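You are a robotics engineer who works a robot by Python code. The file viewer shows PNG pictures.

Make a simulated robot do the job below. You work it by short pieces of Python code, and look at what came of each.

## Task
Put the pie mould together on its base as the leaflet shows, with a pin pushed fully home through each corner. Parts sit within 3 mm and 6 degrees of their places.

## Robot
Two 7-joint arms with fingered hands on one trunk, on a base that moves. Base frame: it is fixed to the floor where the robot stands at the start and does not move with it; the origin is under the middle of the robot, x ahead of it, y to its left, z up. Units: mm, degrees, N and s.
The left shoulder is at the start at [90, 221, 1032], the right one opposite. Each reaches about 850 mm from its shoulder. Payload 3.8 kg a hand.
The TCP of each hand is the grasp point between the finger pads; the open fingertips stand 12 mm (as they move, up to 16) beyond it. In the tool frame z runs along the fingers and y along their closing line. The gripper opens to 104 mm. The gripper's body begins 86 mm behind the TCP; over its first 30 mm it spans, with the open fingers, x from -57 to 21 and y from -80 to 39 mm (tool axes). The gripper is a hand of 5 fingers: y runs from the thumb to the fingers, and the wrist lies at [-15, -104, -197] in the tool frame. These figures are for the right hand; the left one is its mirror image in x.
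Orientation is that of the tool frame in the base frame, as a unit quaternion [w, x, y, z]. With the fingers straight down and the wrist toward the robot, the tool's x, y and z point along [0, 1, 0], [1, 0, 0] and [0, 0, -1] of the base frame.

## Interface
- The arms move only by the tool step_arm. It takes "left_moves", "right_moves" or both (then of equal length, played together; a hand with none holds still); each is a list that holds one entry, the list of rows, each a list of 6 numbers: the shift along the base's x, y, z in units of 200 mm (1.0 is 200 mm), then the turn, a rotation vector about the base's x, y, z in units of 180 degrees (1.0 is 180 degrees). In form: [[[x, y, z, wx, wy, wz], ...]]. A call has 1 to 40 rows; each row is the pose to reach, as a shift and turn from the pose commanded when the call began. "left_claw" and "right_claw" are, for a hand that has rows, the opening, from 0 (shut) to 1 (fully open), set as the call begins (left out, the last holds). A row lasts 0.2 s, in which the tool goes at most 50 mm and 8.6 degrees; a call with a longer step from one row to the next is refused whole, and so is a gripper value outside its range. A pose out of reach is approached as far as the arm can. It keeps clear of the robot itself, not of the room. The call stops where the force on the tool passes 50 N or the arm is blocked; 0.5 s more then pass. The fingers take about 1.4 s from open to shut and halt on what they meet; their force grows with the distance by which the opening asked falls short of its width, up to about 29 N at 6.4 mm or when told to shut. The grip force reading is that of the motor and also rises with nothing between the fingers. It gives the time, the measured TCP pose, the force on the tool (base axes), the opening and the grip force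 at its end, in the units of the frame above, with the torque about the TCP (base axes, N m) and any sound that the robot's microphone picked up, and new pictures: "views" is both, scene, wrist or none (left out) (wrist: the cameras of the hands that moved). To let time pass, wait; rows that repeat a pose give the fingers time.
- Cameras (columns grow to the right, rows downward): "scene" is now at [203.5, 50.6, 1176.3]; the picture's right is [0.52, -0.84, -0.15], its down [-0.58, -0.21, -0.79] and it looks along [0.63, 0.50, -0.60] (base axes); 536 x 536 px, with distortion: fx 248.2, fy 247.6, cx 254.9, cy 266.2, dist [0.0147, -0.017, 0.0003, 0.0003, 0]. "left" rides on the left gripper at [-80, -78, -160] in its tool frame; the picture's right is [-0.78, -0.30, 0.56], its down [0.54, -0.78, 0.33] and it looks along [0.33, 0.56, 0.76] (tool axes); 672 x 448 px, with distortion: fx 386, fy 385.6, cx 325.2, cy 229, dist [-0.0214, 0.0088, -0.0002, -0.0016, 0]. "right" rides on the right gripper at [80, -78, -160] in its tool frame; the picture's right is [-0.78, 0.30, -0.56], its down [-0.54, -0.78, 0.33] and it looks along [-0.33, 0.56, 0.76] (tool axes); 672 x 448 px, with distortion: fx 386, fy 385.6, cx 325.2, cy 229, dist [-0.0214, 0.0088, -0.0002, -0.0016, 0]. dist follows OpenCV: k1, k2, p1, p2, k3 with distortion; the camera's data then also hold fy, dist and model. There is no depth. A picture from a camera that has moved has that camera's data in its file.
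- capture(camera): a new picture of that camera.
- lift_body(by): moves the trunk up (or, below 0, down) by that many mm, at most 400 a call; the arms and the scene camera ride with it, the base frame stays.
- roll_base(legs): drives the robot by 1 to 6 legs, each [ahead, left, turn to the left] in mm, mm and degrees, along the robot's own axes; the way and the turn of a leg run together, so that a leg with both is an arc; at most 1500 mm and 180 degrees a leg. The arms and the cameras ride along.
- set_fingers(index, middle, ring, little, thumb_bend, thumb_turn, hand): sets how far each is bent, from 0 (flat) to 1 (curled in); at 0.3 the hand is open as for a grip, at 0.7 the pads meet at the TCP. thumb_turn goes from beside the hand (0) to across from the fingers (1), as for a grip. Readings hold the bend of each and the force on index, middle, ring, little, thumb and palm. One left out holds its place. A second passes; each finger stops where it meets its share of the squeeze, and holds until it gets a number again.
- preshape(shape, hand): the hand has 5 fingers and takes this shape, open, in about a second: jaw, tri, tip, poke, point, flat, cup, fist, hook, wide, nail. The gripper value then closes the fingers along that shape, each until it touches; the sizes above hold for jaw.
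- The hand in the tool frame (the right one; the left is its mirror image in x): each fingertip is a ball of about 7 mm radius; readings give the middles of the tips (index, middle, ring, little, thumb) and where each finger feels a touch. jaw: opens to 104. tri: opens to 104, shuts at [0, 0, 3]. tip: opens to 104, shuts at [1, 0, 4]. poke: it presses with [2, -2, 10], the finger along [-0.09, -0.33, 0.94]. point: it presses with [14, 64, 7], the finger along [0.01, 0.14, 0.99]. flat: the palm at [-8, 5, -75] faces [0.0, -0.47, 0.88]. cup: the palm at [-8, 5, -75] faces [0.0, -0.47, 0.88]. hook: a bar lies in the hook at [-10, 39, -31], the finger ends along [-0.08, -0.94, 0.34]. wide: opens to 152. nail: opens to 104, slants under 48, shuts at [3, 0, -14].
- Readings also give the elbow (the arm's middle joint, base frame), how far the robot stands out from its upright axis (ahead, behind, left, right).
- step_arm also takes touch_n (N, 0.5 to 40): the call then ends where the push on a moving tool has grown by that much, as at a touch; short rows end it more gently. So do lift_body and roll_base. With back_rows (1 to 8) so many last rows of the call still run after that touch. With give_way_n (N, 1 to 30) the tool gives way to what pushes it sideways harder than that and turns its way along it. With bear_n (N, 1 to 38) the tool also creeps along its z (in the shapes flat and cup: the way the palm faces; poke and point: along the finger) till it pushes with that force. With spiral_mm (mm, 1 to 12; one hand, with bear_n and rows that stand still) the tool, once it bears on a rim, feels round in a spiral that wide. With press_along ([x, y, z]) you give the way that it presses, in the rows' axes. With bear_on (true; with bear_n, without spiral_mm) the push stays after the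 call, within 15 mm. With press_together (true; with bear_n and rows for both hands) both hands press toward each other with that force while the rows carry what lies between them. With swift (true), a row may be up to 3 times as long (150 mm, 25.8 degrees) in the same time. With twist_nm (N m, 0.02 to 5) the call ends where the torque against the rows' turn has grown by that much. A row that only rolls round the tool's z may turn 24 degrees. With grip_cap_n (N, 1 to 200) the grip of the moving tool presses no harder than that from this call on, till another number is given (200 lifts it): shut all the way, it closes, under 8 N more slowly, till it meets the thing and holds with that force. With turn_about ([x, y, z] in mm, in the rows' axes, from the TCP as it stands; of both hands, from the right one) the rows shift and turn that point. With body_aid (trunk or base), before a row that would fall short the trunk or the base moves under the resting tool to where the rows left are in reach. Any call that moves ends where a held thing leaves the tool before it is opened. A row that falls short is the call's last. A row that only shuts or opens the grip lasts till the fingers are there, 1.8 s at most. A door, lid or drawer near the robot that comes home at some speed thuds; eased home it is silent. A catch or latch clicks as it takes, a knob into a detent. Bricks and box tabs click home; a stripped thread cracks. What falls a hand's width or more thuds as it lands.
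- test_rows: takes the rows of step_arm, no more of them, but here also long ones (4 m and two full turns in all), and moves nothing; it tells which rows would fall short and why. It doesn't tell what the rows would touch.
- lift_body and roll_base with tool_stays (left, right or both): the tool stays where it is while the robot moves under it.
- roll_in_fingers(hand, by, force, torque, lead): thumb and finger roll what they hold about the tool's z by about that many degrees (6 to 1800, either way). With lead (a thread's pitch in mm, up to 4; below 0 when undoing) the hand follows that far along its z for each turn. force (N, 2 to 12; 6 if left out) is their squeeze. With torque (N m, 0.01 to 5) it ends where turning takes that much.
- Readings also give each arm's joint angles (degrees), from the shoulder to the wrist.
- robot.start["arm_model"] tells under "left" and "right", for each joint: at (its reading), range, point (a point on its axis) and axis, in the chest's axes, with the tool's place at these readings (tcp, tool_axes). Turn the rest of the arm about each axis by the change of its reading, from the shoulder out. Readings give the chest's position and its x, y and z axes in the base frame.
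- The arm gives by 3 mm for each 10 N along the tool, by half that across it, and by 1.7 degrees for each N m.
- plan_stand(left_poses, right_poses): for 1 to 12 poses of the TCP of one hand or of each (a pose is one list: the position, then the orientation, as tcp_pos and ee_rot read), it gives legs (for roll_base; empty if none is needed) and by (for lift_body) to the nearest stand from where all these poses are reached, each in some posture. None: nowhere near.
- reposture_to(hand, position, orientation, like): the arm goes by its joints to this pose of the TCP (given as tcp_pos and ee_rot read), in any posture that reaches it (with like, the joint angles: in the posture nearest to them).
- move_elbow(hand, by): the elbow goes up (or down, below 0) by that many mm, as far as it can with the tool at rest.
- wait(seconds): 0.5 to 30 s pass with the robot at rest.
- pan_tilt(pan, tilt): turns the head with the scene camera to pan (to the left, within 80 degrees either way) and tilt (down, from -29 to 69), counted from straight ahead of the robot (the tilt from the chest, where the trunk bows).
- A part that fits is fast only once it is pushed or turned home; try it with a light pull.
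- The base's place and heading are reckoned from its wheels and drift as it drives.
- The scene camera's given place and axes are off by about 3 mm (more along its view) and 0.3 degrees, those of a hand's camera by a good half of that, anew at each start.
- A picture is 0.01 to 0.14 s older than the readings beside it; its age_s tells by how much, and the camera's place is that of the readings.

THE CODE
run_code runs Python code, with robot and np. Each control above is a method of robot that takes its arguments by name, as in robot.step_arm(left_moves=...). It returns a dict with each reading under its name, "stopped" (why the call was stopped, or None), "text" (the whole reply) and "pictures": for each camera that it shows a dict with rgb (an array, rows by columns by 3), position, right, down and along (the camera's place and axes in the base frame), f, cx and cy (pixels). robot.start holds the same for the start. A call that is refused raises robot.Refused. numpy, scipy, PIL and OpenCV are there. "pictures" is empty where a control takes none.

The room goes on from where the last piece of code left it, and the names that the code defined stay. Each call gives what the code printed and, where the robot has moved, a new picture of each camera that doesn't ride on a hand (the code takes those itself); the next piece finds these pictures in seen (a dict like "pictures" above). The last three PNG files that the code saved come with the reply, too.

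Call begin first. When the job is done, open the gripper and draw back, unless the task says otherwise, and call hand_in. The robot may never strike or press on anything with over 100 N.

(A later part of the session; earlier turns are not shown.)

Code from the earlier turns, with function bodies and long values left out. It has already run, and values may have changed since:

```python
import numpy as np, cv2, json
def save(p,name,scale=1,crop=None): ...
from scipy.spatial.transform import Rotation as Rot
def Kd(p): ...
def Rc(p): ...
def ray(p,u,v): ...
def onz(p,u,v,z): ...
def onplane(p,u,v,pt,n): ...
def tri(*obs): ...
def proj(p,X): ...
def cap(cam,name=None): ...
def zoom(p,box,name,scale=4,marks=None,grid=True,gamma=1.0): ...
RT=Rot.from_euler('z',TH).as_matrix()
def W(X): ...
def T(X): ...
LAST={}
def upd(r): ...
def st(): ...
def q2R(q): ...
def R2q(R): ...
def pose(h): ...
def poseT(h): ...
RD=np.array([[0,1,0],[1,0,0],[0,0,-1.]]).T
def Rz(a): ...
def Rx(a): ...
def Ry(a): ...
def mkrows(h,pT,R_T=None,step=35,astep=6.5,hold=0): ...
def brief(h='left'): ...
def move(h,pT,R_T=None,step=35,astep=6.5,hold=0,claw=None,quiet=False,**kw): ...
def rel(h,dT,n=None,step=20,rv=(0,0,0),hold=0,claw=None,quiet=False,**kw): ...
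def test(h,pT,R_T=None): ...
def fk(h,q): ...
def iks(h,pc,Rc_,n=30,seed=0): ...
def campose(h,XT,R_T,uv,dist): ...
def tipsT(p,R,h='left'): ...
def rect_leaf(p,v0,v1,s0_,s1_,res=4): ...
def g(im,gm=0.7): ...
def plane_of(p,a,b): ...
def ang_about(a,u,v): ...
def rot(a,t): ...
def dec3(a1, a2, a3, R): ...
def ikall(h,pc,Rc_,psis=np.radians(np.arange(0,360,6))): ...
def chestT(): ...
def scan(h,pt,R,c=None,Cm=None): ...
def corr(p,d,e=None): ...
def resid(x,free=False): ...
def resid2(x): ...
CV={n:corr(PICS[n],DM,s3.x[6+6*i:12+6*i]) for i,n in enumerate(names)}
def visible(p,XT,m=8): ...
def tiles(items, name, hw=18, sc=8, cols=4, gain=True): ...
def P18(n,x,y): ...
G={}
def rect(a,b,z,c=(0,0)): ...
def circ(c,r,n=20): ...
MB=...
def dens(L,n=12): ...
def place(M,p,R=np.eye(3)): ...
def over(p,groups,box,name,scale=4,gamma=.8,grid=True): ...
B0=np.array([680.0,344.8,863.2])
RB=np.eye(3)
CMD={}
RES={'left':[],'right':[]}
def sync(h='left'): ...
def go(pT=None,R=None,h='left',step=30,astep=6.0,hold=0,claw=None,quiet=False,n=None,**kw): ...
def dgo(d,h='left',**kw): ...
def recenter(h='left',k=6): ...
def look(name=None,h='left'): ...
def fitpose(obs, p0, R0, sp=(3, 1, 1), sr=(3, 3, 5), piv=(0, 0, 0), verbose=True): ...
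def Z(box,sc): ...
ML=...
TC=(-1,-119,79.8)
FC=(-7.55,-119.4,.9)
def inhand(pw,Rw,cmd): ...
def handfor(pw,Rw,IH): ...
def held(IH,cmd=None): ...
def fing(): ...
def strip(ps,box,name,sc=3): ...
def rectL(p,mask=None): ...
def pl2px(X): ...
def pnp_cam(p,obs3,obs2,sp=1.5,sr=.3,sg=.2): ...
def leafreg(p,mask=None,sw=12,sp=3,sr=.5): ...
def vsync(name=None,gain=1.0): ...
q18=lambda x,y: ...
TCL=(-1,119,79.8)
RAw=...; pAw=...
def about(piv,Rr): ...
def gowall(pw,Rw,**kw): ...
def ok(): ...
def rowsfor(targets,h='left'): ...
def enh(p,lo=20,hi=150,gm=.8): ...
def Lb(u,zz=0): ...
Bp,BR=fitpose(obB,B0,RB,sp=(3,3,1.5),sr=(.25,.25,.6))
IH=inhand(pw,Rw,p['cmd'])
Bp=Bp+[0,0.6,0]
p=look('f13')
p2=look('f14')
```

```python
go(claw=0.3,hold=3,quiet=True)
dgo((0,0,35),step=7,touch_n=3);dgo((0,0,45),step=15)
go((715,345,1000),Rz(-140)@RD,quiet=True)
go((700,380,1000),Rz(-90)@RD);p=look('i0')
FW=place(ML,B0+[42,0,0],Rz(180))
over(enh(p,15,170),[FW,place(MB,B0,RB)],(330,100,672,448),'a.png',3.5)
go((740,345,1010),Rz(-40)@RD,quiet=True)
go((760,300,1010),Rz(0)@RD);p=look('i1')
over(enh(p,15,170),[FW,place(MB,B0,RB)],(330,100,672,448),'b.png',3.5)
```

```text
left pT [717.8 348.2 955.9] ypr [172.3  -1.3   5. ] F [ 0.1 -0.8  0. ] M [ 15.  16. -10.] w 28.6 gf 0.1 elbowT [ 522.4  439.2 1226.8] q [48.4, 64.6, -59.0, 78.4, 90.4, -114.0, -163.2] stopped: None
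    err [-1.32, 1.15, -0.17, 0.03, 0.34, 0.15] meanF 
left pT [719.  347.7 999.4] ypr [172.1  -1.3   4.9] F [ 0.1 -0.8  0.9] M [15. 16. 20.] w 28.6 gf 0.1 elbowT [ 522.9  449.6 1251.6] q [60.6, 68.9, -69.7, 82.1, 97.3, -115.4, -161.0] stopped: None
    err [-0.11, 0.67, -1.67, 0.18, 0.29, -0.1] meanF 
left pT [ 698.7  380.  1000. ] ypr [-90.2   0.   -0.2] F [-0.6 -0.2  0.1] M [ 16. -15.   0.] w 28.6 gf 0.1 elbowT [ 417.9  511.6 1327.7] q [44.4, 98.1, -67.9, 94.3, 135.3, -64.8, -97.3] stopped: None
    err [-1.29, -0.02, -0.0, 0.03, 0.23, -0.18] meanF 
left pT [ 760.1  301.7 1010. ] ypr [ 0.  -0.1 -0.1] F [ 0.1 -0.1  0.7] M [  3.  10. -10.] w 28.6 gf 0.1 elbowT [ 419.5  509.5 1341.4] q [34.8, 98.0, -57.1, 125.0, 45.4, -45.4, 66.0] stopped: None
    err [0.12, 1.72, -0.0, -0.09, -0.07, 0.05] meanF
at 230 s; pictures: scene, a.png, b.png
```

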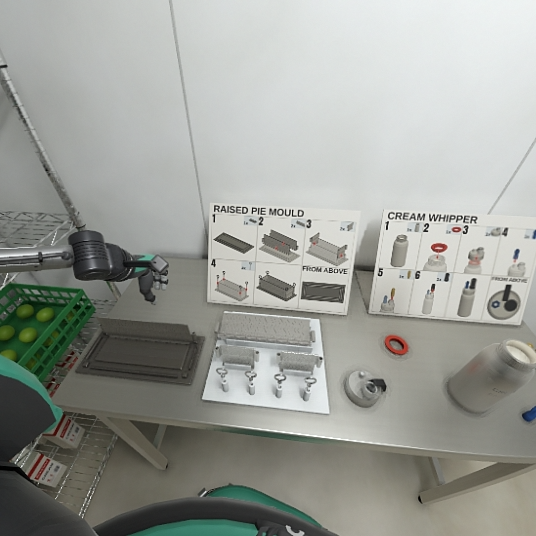

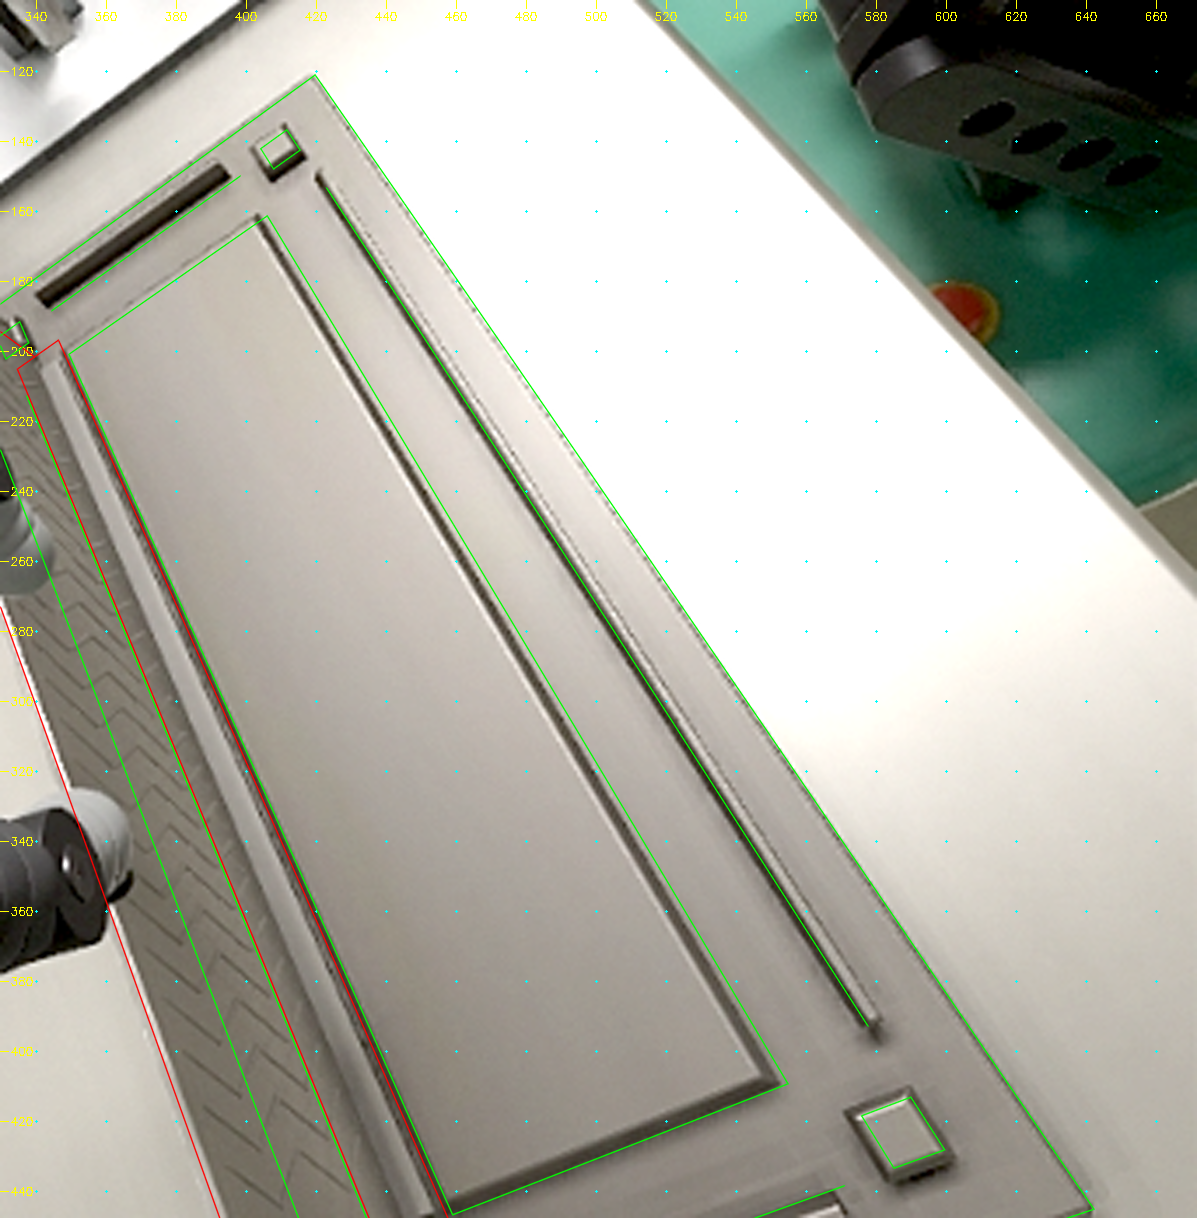

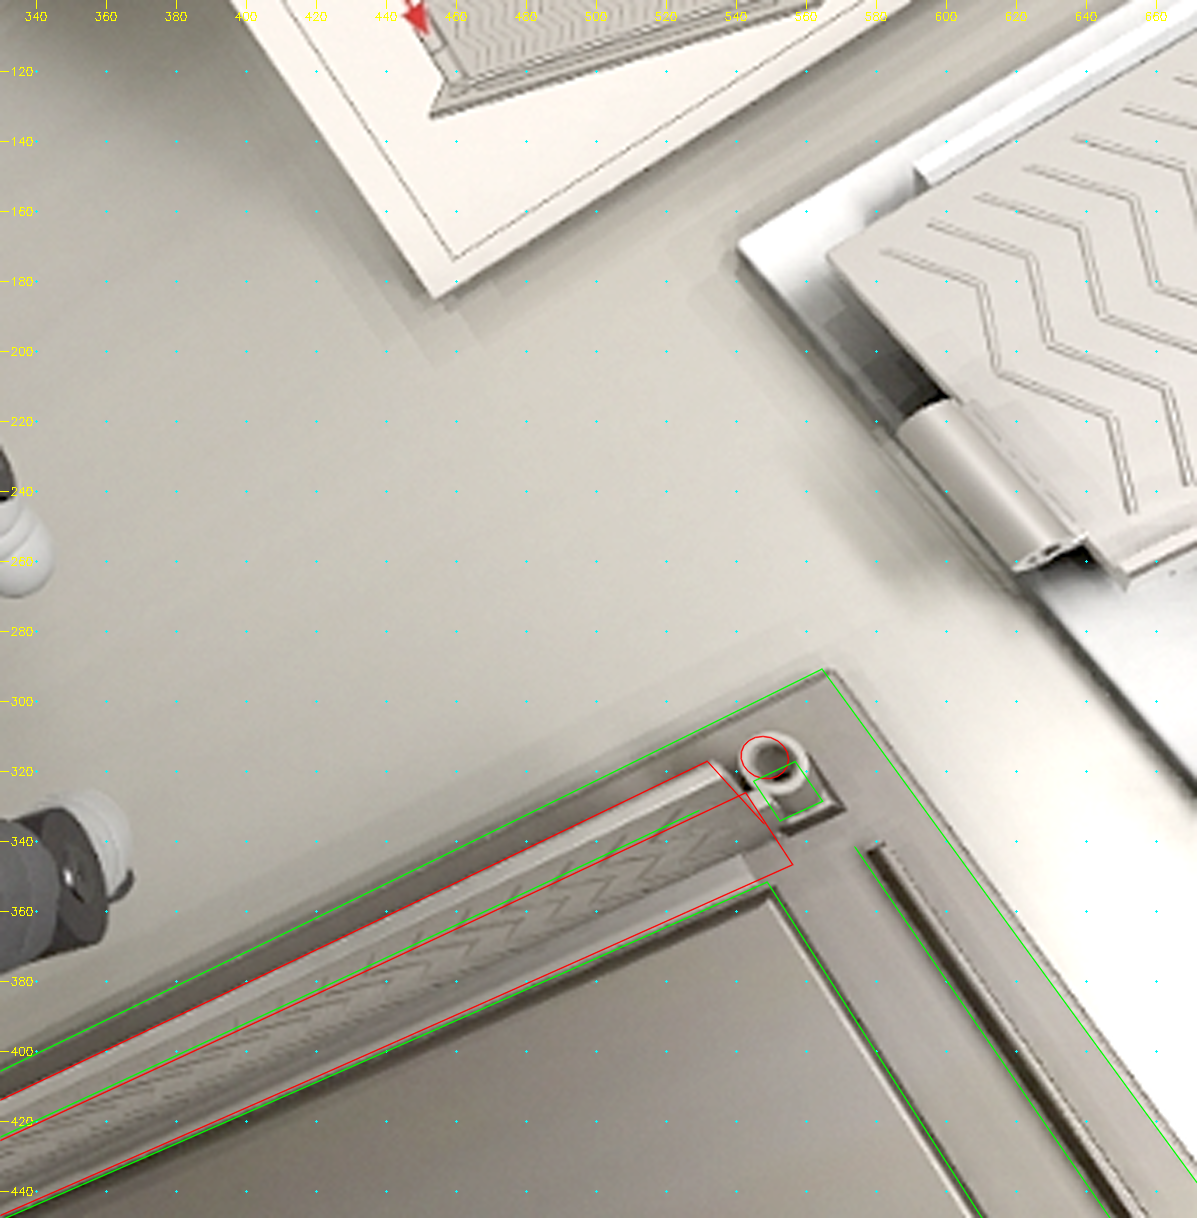

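```python
go((770,60,1060),RD,quiet=True)
upd(robot.move_elbow(hand='left',by=-150));brief()
r=upd(robot.roll_base(legs=[[0,0,14],[-70,0,0]]));print(r['stopped'],LAST['robot x, y, heading']);st();sync();brief();print(chestT()[0])
go((760,22,1030),RD);vsync();vsync()
upd(robot.preshape(shape='hook',hand='left'));fing()
p=look();save(p,'a.png',1.5)
```

```text
left pT [ 769.5   61.4 1060. ] ypr [-0.   0.  -0.2] F [-0.3 -0.1 -0.8] M [-29.   9. -30.] w 28.6 gf 0.0 elbowT [ 454.9  213.2 1039.5] q [17.3, 3.9, -13.7, 121.5, -9.3, -103.2, 23.5] stopped: None
None [192.4, 75.4, 17.3]
left pT [ 671.9  178.8 1060.8] ypr [14.1 -0.2 -0.1] F [0.2 0.4 0.4] M [13.  7.  0.] w 28.6 gf 0.1 elbowT [ 330.4  250.4 1042.6] q [17.4, 4.0, -13.8, 121.5, -9.2, -103.2, 23.6] stopped: None
[ 181.3   12.7 1313.4]
left pT [ 762.2   21.9 1029.6] ypr [0.2 0.2 0.1] F [-0.2 -0.9  0.5] M [-29.  40.  10.] w 28.6 gf 0.1 elbowT [ 448.   269.6 1127.2] q [47.4, 10.9, -48.2, 88.6, 14.4, -87.1, 46.7] stopped: None
    err [2.16, -0.1, -0.4, 0.12, 0.23, 0.21] meanF 
leafreg n 35 rms 0.08 cam [-2.14, -3.5, -0.37, 0.2, 0.24, 0.71] tcp [-3.85, -1.95, -0.42, 0.2, 0.24, 0.71]
leafreg n 34 rms 0.10 cam [0.26, -0.35, 0.25, 0.03, 0.06, 0.05] tcp [0.02, -0.2, 0.21, 0.03, 0.06, 0.05]
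   tips [[-8.2, 33.6, -17.4], [9.9, 37.2, -8.8], [27.6, 33.2, -14.1], [46.2, 22.8, -29.1], [-49.1, 49.8, -43.3]] F [0.0, 0.1, 0.0, 0.1, 0.1, 0.1] w 39.9 bend [0.59, 0.51, 0.55, 0.64, 0.77, 0.17]
at 240 s; pictures: scene, a.png
```

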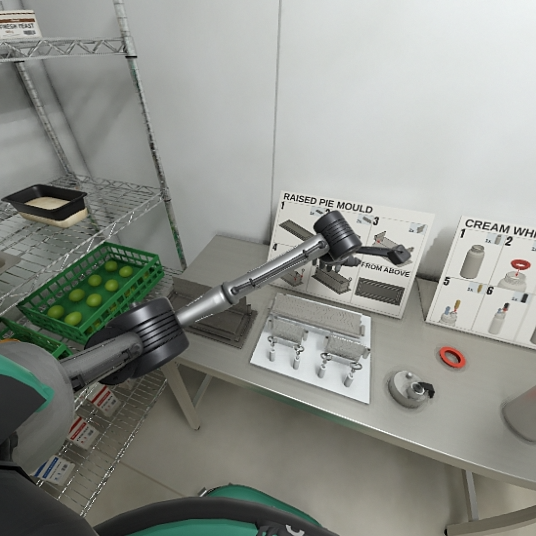

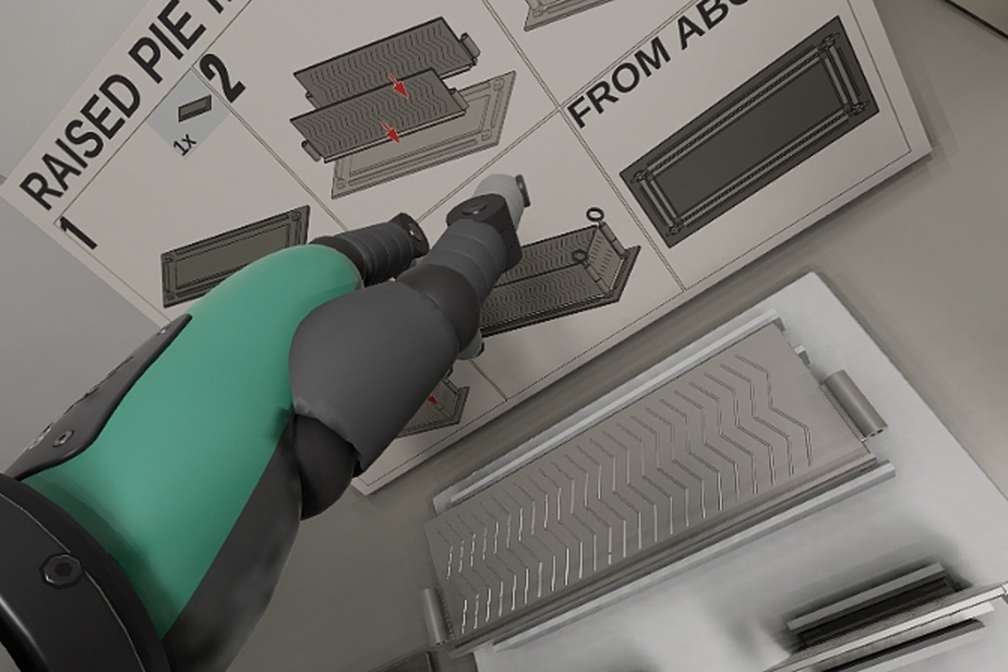

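```python
RO=np.eye(3);OFF=np.zeros(3)   # true(T) = RO @ T(reading) + OFF
def poseT(h): p,R=pose(h); return RO@T(p)+OFF,RO@RT.T@R
def go(pT=None,R=None,h='left',step=30,astep=6.0,hold=0,claw=None,quiet=False,n=None,**kw):
    p0,R0=CMD[h];pT=p0 if pT is None else np.array(pT,float);R=R0 if R is None else R
    d=W(RO.T@(pT-p0));rv=W(RO.T@Rot.from_matrix(R@R0.T).as_rotvec())
    if n is None: n=int(max(1,np.ceil(np.linalg.norm(d)/step),np.ceil(np.degrees(np.linalg.norm(rv))/astep)))
    rows=[list(map(float,np.r_[d/200,rv/np.pi]*(i+1)/n)) for i in range(n)];rows+=[rows[-1]]*hold
    a={h+'_moves':[rows]}
    if claw is not None: a[h+'_claw']=claw
    r=upd(robot.step_arm(**a,**kw));pm,Rm=poseT(h)
    e=np.r_[pm-pT,np.degrees(Rot.from_matrix(Rm@R.T).as_rotvec())]
    if r['stopped'] or np.linalg.norm(e[:3])>5 or np.linalg.norm(e[3:])>1.5: print('!! resync',r['stopped'],e);sync(h)
    else: CMD[h]=(pT,R);RES[h].append(e)
    if not quiet or r['stopped']: brief(h); print('    err',np.round(e,2).tolist(), 'meanF',T(r[h+'_mean force']) if h+'_mean force' in r else '')
    snd=[l for l in r['text'].split('\n') if 'sound' in l.lower() or 'thud' in l or 'click' in l]
    if snd: print('SOUND',snd)
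    return r
def reframe(pts):
    global RO,OFF
    A=[];Bv=[];ya=[]
    for pt in pts:
        go(pt,RD,quiet=True);q=vsync();pm,Rm=pose('left');A.append(T(pm));Bv.append(CMD['left'][0]);ya.append(np.degrees(Rot.from_matrix(CMD['left'][1]@(RT.T@Rm).T).as_rotvec())[2])
    A=np.array(A);Bv=np.array(Bv);a=A-A.mean(0);b=Bv-Bv.mean(0)
    y2=np.degrees(np.arctan2((a[:,0]*b[:,1]-a[:,1]*b[:,0]).sum(),(a[:,:2]*b[:,:2]).sum()));print('yaw',np.round(ya,2).tolist(),round(y2,2))
    RO=Rz((np.mean(ya)*2+y2)/3);OFF=(Bv-A@RO.T).mean(0);print('OFF',OFF,Bv-A@RO.T-OFF)
upd(robot.preshape(shape='jaw',hand='left'))
OFF=np.array([-5,-2,0.])
reframe([(760,-60,1030),(760,200,1030),(720,80,1060),(770,22,1020)])
ims=[]
for b_ in (0.58,0.7,0.8):
    upd(robot.set_fingers(index=b_,middle=b_,ring=b_,little=1.0,thumb_bend=0.3,thumb_turn=1.0,hand='left'));fing();ims.append(look())
strip(ims,(230,170,380,340),'a.png',3.5)
```

```text
leafreg n 31 rms 0.08 cam [-1.15, 2.51, -0.4, -0.23, -0.29, -0.29] tcp [0.07, 1.45, -0.32, -0.23, -0.29, -0.29]
leafreg n 22 rms 0.07 cam [-2.73, -0.42, -0.14, -0.01, 0.09, 0.15] tcp [-3.2, -0.24, -0.29, -0.01, 0.09, 0.15]
leafreg n 35 rms 0.08 cam [1.32, -1.31, 0.7, 0.06, 0.06, 0.23] tcp [0.82, -0.83, 0.69, 0.06, 0.06, 0.23]
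leafreg n 33 rms 0.11 cam [0.5, 1.56, 0.4, 0.11, 0.32, -0.34] tcp [0.09, 1.4, 0.12, 0.11, 0.32, -0.34]
yaw [0.65, 0.52, 0.6, 0.6] 0.89
OFF [ -5.8 -11.4   0.1] [[ 0.6  0.6  0.2]
 [-0.3 -0.4  0.4]
 [ 0.  -0.4 -0.5]
 [-0.3  0.2 -0.2]]
   tips [[-7.0, 39.2, 7.6], [10.9, 36.7, 3.3], [27.0, 37.5, 2.9], [47.5, 33.7, -9.9], [0.2, -58.9, 1.9]] F [0.1, 0.1, 0.1, 0.0, 0.0, 0.1] w 83.8 bend [0.43, 0.47, 0.46, 0.49, 0.34, 0.98]
   tips [[-7.3, 17.9, 6.7], [11.3, 22.0, 7.5], [29.1, 18.0, 1.4], [42.5, 12.7, -10.0], [0.2, -58.9, 1.9]] F [0.0, 0.0, 0.1, 0.1, 0.0, 0.0] w 62.7 bend [0.59, 0.56, 0.6, 0.65, 0.34, 0.98]
   tips [[-6.9, 0.2, 0.5], [11.0, -0.8, -3.2], [26.5, -4.5, -7.7], [35.7, -5.1, -15.9], [0.2, -58.9, 1.9]] F [0.0, 0.0, 0.0, 0.0, 0.0, 0.0] w 44.3 bend [0.73, 0.74, 0.75, 0.75, 0.34, 0.98]
at 251 s; pictures: scene, a.png
```

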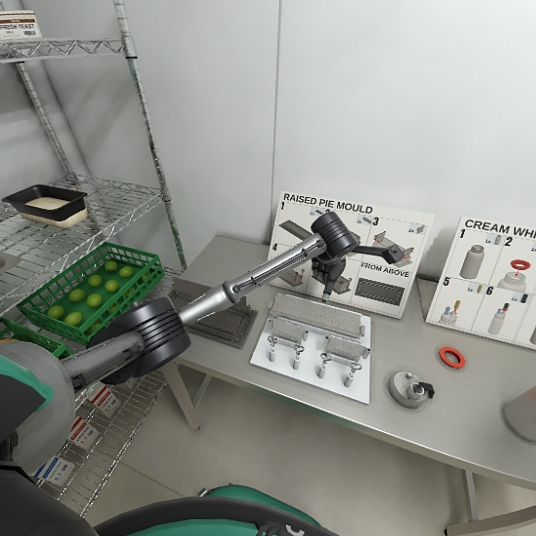

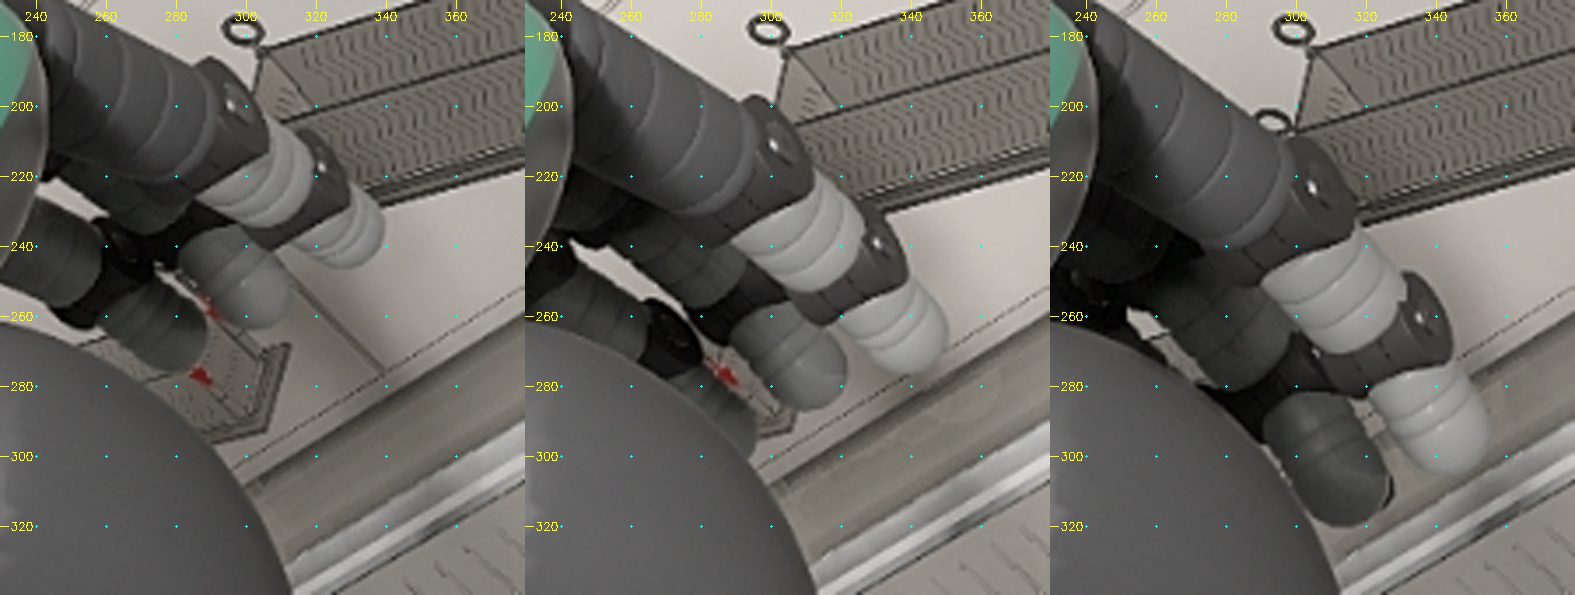

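```python
def toolpt(p,uv,x):
    pc,R=p['cmd'];X=onplane(p,*uv,W(pc+R@[x,0,0]),W(R[:,0]));return R.T@(T(X)-pc)
for im,a,b,c in [(ims[0],(297,199),(322.5,218),(328,237)),(ims[1],(302,212),(332,239),(339.5,265)),(ims[2],(306,223),(337.5,260),(343,293))]:
    print(toolpt(im,a,-15),toolpt(im,b,-14),toolpt(im,c,-7))
upd(robot.wait(seconds=2));fing();p=look();zoom(p,(230,170,380,360),'a.png',5)
```

```text
[-15.   40.9 -29.2] [-14.   40.2  -5.8] [-7.  37.4  8. ]
[-15.   32.5 -28.8] [-14.   26.5  -4.1] [-7.  18.4  9. ]
[-15.   25.6 -28.7] [-14.   12.   -7.2] [-7.  -1.2  0.6]
   tips [[-6.6, -7.3, -5.5], [10.0, -8.9, -16.2], [25.3, -11.3, -19.7], [32.3, -17.5, -29.8], [0.2, -58.9, 1.9]] F [0.0, 0.0, 0.1, 0.0, 0.1, 0.0] w 38.5 bend [0.76, 0.8, 0.8, 0.83, 0.35, 0.98]
at 253 s; pictures: scene, a.png
```

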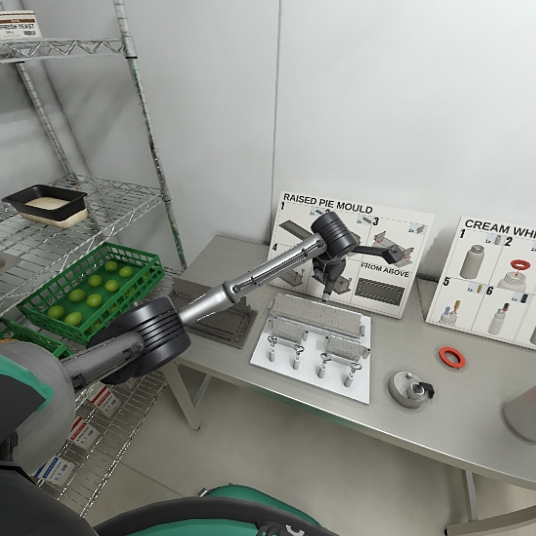

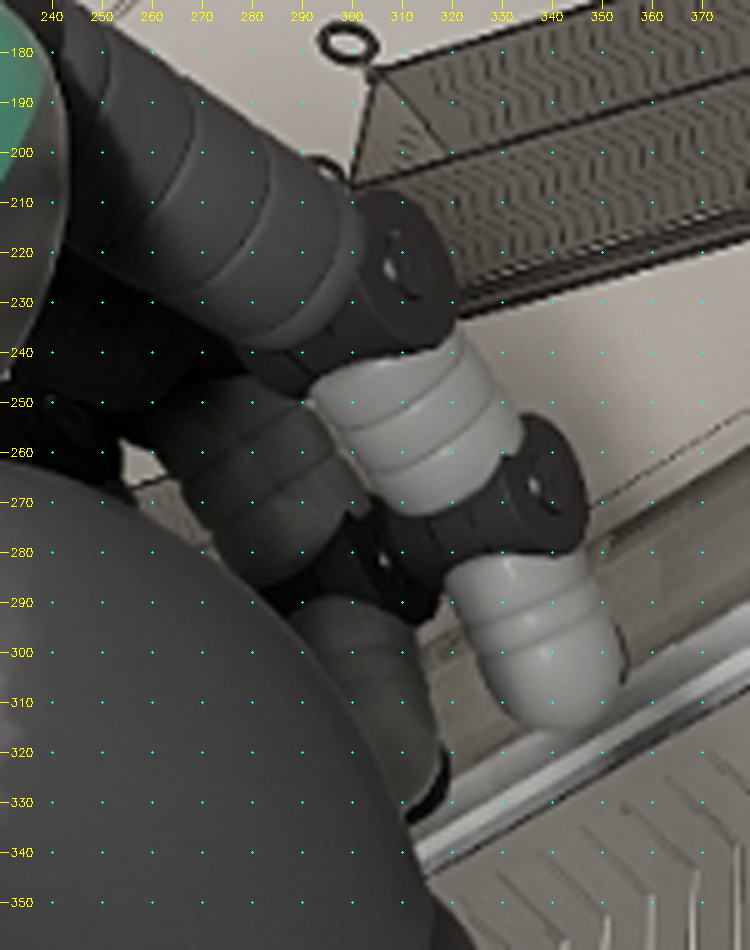

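```python
upd(robot.set_fingers(index=0.73,middle=0.72,ring=0.95,little=1.0,thumb_bend=0.33,thumb_turn=1.0,hand='left'));upd(robot.wait(seconds=2));fing()
tp=np.array(LAST['left_fingertips']);FT=tp[:2].mean(0);print(FT)
def goF(u,z_,pitch,v=40,**kw):
    R=Ry(pitch)@RD;return go(np.array([u,v,z_])-R@FT,R,**kw)
goF(815,985,18);p=vsync('j0')
over(p,[place(ML,pAw,RAw)],(250,150,672,448),'a.png',3)
goF(828,925,18,step=10,touch_n=4);goF(826,902,18,step=5,touch_n=3,hold=1)
p=look('j1');over(p,[place(ML,pAw,RAw)],(250,150,672,448),'b.png',3)
```

```text
tips [[-6.1, -0.2, 0.1], [11.7, 3.1, 1.1], [22.5, -21.2, -40.3], [31.0, -20.3, -50.6], [-0.6, -55.9, 2.9]] F [0.1, 0.1, 0.1, 0.1, 0.1, 0.0] w 41.6 bend [0.73, 0.72, 0.89, 0.91, 0.34, 0.98]
[2.8 1.4 0.6]
left pT [813.7  35.5 986.8] ypr [ 0.  17.7  0. ] F [ 0.3 -0.8  0.4] M [-7. 13. 20.] w 41.6 gf 0.1 elbowT [ 491.8  208.  1195.5] q [63.4, -1.4, -46.0, 44.1, 29.5, -79.2, 31.1] stopped: None
    err [-0.13, -1.72, 0.76, 0.02, -0.33, 0.03] meanF 
leafreg n 17 rms 0.13 cam [-0.2, -1.24, 0.0, 0.01, -0.3, -0.04] tcp [0.78, -1.23, 0.16, 0.01, -0.3, -0.04]
left pT [825.7  36.9 925. ] ypr [-0.  17.9 -0.2] F [-0.7  0.1 -0.4] M [-15. -16.  10.] w 41.6 gf 0.0 elbowT [ 491.7  162.1 1221.4] q [69.3, -10.1, -54.3, 16.2, 38.8, -61.9, 25.4] stopped: None
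    err [-1.12, -0.27, -1.04, -0.18, -0.06, 0.06] meanF 
!! resync None [-1.2  0.9 12.3 -0.1 -0.1  0. ]
left pT [823.6  38.1 915.3] ypr [ 0.  17.9 -0.1] F [0.5 0.2 0.4] M [ -3. -10.   0.] w 41.6 gf 0.1 elbowT [ 489.9  149.7 1227.6] q [69.9, -12.1, -53.9, 11.4, 38.9, -59.3, 24.1] stopped: None
    err [-1.19, 0.86, 12.26, -0.12, -0.15, 0.05] meanF
at 262 s; pictures: scene, a.png, b.png
```

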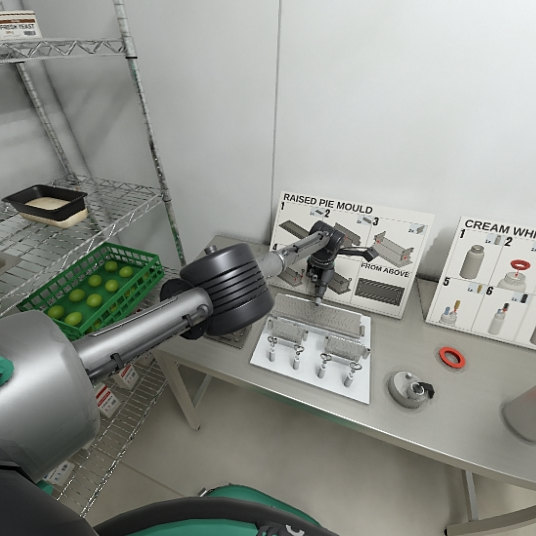

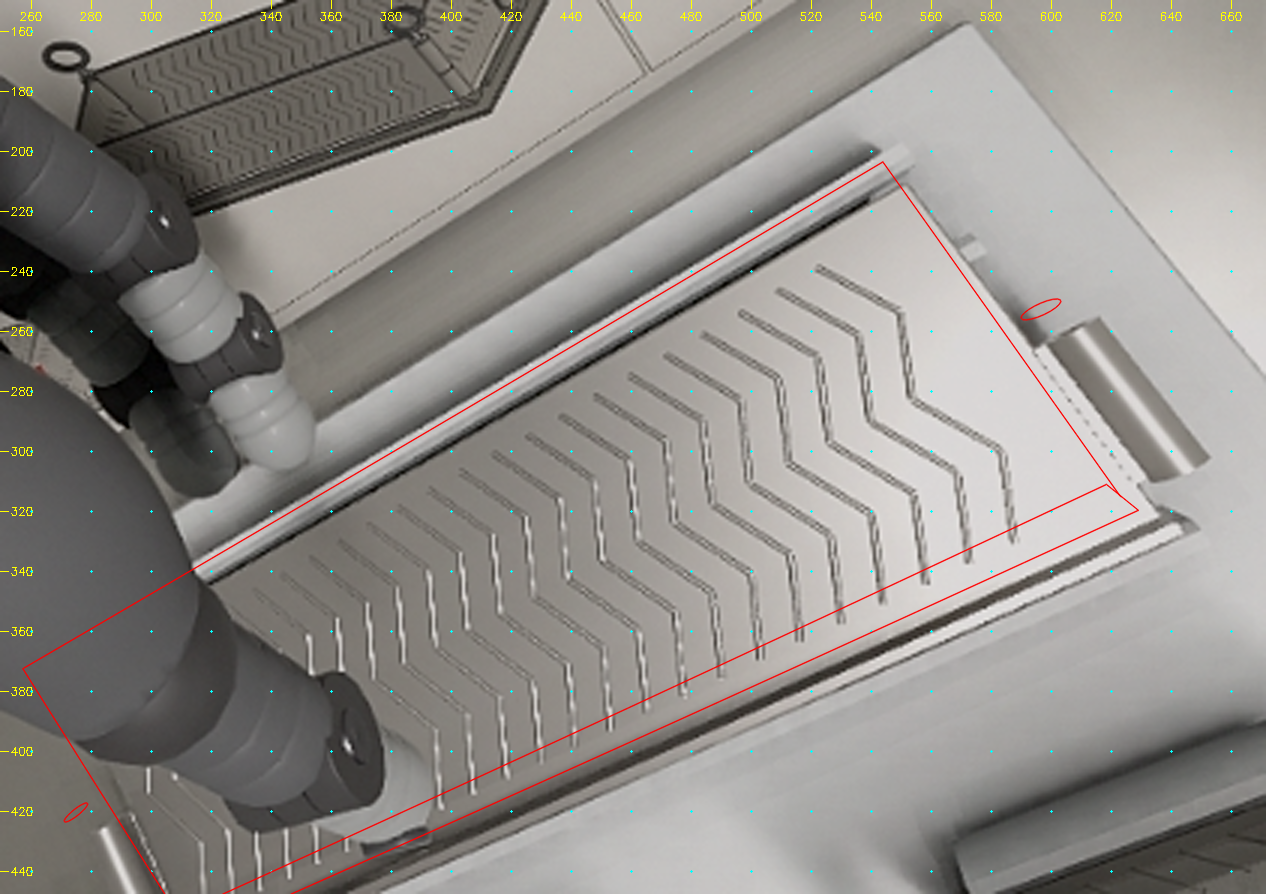

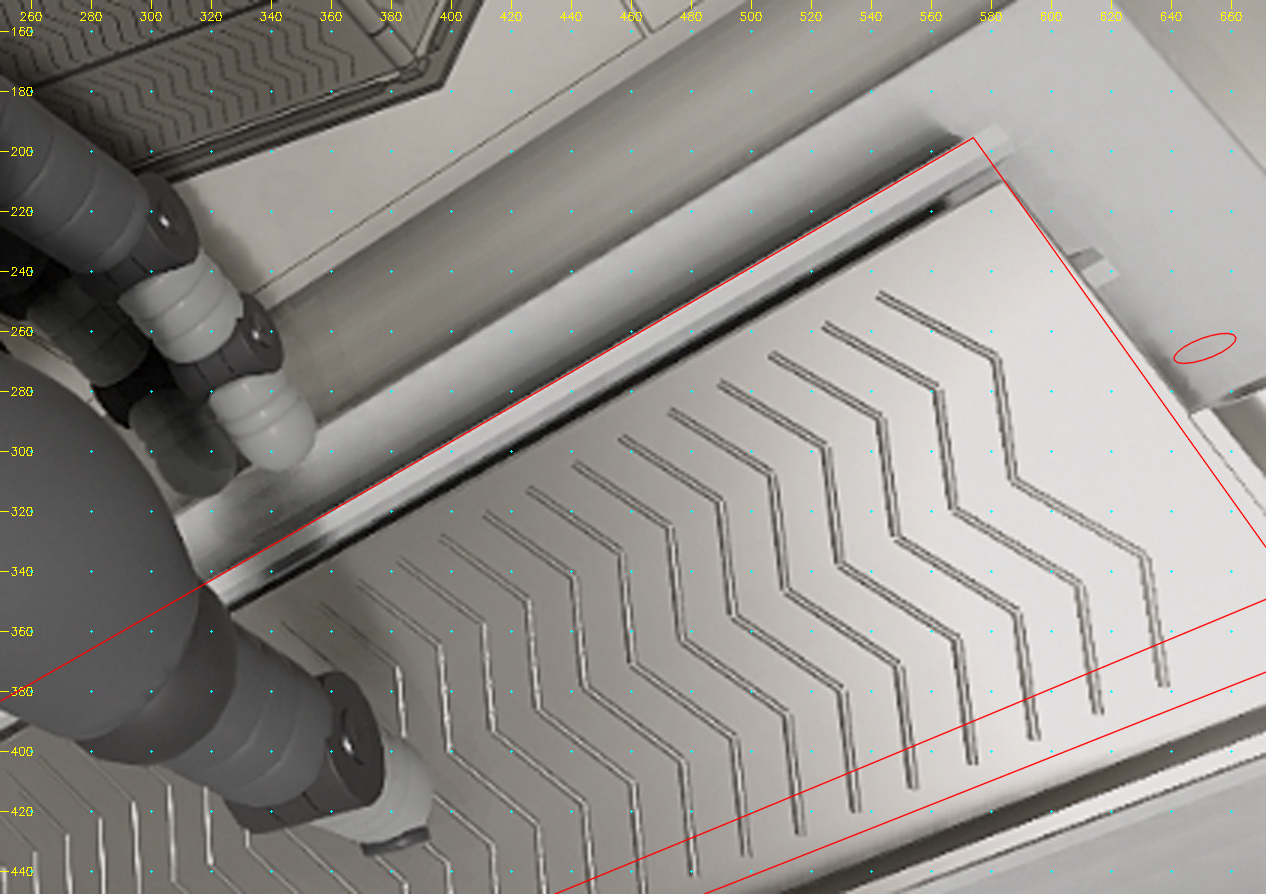

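```python
goF(815,1060,18,quiet=True)
upd(robot.lift_body(by=-80));st();sync();brief();print(chestT()[0])
go((760,150,1020),RD,quiet=True);k0=vsync('k0')
go((750,20,1010),RD,quiet=True);k1=vsync('k1')
go((760,250,1010),Rz(-70)@RD,quiet=True);k2=vsync('k2')
over(k0,[place(ML,pAw,RAw)],(370,200,560,420),'a.png',5)
over(k1,[place(ML,pAw,RAw)],(480,160,660,360),'b.png',5)
over(k2,[place(ML,pAw,RAw)],(300,0,520,300),'c.png',4.5)
```

```text
left pT [815.3  36.4 981.5] ypr [ 0.1 18.  -0.1] F [ 0.6 -0.4  0. ] M [ 19.  -6. -20.] w 41.3 gf 0.2 elbowT [ 505.2  216.8 1119.8] q [66.9, -0.7, -38.5, 55.4, 25.6, -92.5, 30.7] stopped: None
[ 197.5   13.6 1231.9]
leafreg n 26 rms 0.09 cam [0.32, 0.26, 1.13, -0.06, 0.07, -0.25] tcp [0.47, -0.27, 0.94, -0.06, 0.07, -0.25]
leafreg n 35 rms 0.11 cam [-0.37, -0.65, -0.37, 0.16, 0.06, 0.21] tcp [-0.84, 0.08, -0.23, 0.16, 0.06, 0.21]
leafreg n 38 rms 0.08 cam [-0.14, 2.84, -0.83, -0.48, -0.32, -0.26] tcp [0.55, 1.02, 0.16, -0.48, -0.32, -0.26]
at 272 s; pictures: scene, a.png, b.png, c.png
```

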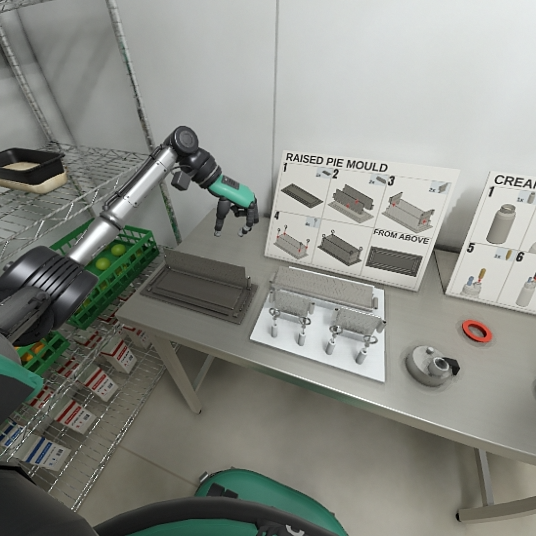

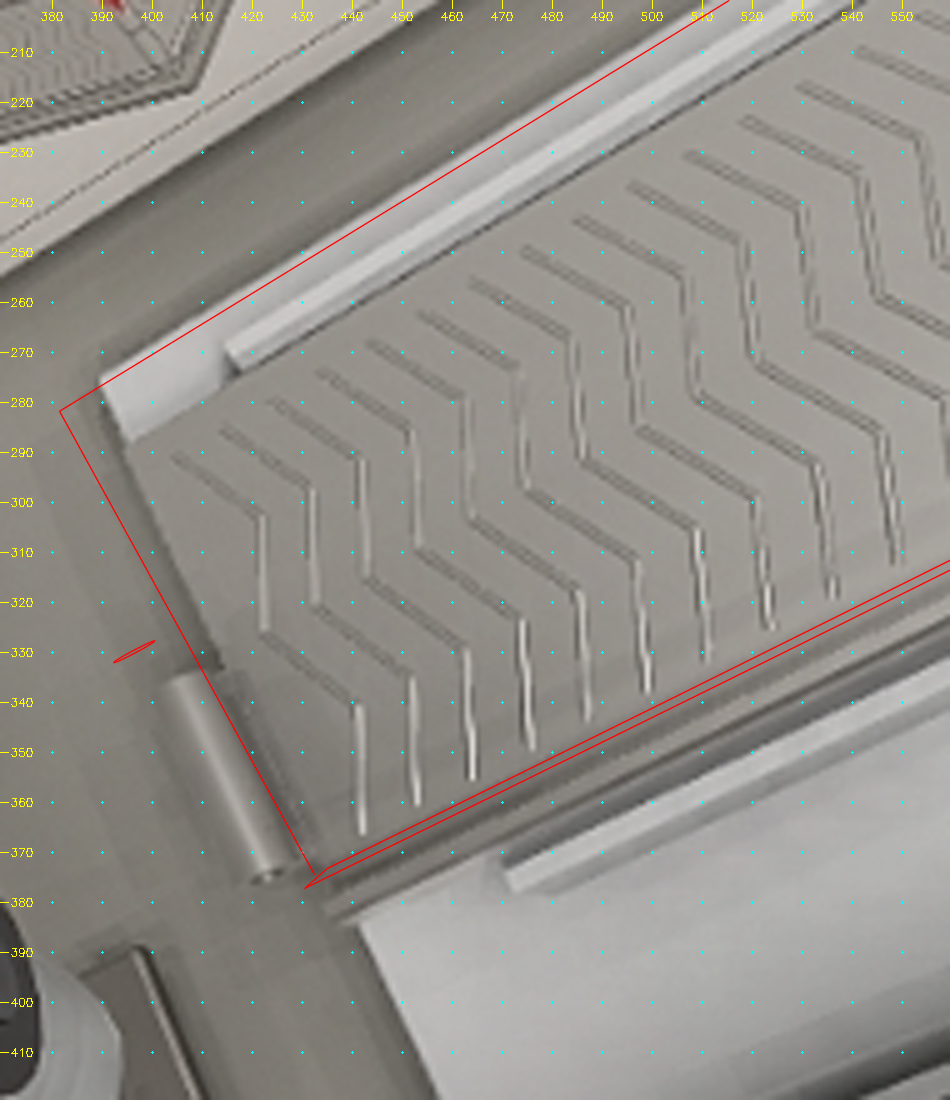

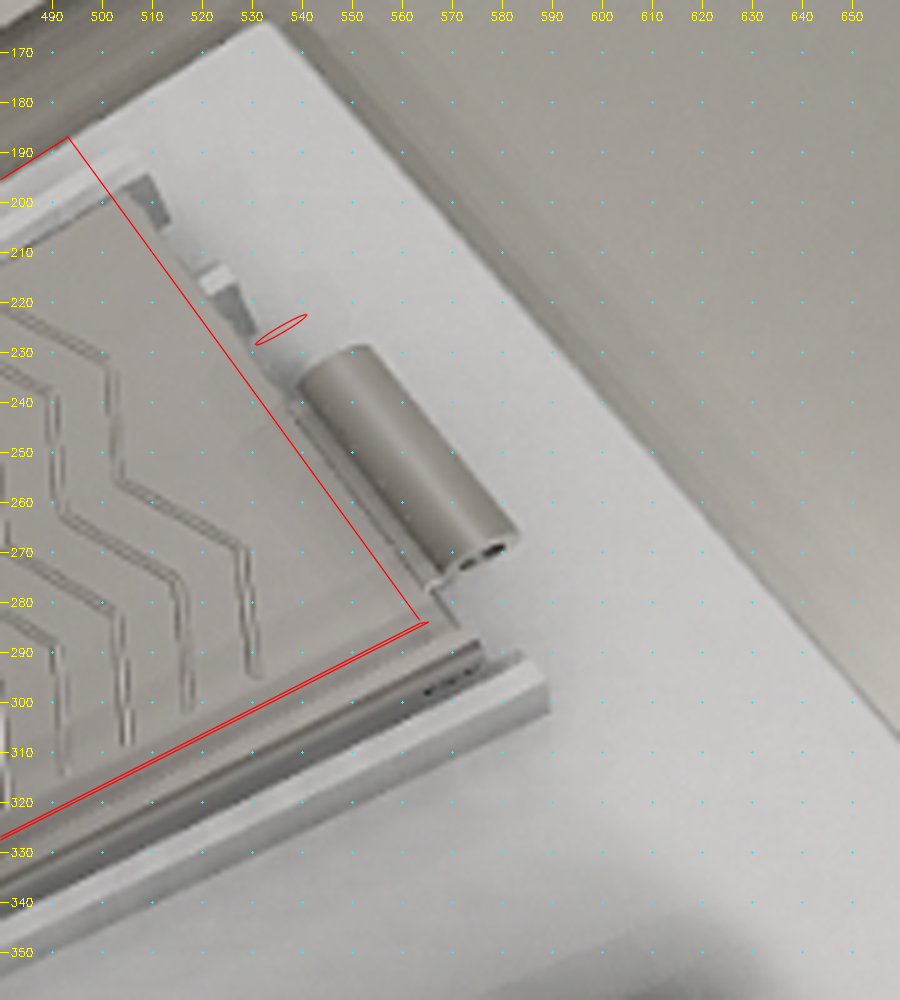

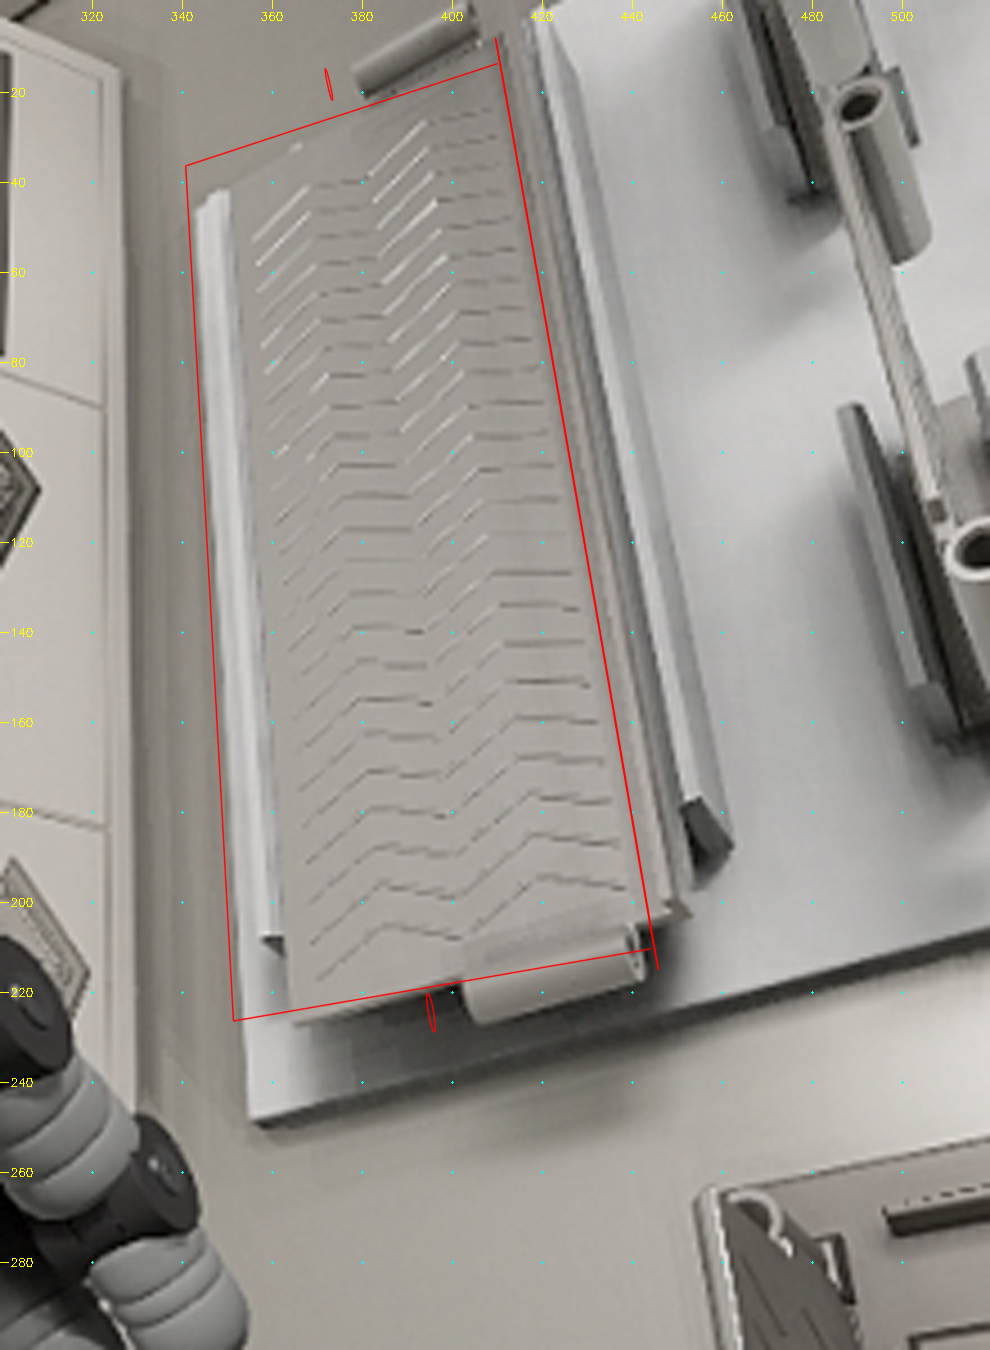

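```python
za=Z((370,200),5);zb=Z((480,160),5);zc=Z((300,0),4.5)
j0=CV['j0'];zj=Z((250,150),3)
for k,o in {'topL':[(k0,*za(128,444)),(k2,*zc(291,1016))],'topR':[(k1,*zb(127,186)),(j0,*zj(905,183))],'footR':[(k1,*zb(479,643)),(j0,*zj(1183,522))],'footL':[(k0,*za(330,913)),(k2,*zc(668,901))],
 'railB rear top inner L':[(k0,*za(236,366)),(k2,*zc(284,935))],'railB rear top outer L':[(k0,*za(227,348)),(k2,*zc(263,936))],'railA front outer L':[(k0,*za(514,892)),(k2,*zc(699,797))],'railA front inner L':[(k0,*za(503,870)),(k2,*zc(681,801))],'railB front R in':[(k1,*zb(219,262)),(j0,*zj(975,238))],'railB front R out':[(k1,*zb(234,283)),(j0,*zj(988,253))]}.items():
    X,e=tri(*o);G[k]=T(X);print(k,T(X),e)
pAw,RAw=fitpose([(k0,'p',TCL,za(128,444)),(k2,'p',TCL,zc(291,1016)),(k1,'p',TC,zb(127,186)),(j0,'p',TC,zj(905,183)),(k1,'p',FC,zb(479,643),1),(j0,'p',FC,zj(1183,522),1),(k0,'p',(-7.55,119.4,.9),za(330,913),1),(k2,'p',(-7.55,119.4,.9),zc(668,901),1)],pAw,RAw,sp=(5,5,5),sr=(3,15,3));print(pAw,np.degrees(np.arccos(RAw[2,2])),'top',pAw+RAw@[0,0,80],pAw+RAw@[0,119,80],pAw+RAw@[0,-119,80])
over(k2,[place(ML,pAw,RAw)],(300,100,520,280),'c.png',6)
```

```text
topL [800.4 155.3 892.8] [0.2 0.2]
topR [803.8 -81.4 892.4] [0.3 0.3]
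footR [725.6 -83.5 894.4] [0.8 0.8]
footL [722.9 155.9 897.5] [0.1 0.1]
railB rear top inner L [804.  134.2 888.2] [0.8 0.8]
railB rear top outer L [807.5 134.  889.7] [0.2 0.2]
railA front outer L [716.5 132.9 889.5] [0. 0.]
railA front inner L [719.7 132.8 889.8] [0.1 0.1]
railB front R in [787.5 -85.7 889.9] [0. 0.]
railB front R out [783.8 -85.8 889.8] [0.2 0.2]
dx [-7.27, -3.78, 3.4, 0.36, 13.02, 0.23] sd [0.18, 0.17, 0.92, 0.2, 0.69, 0.1] res [-1.7, 0.7, -1.0, 2.9, 0.9, 1.2, 0.9, -2.6, 1.1, -1.0, -0.3, 1.7, 1.1, 0.9, 1.2, -1.3]
[722.8  36.  889.4] 89.29035792456688 top [802.8  37.1 890.4] [801.1 156.1 891.3] [804.5 -81.9 889.5]
at 272 s; pictures: c.png
```

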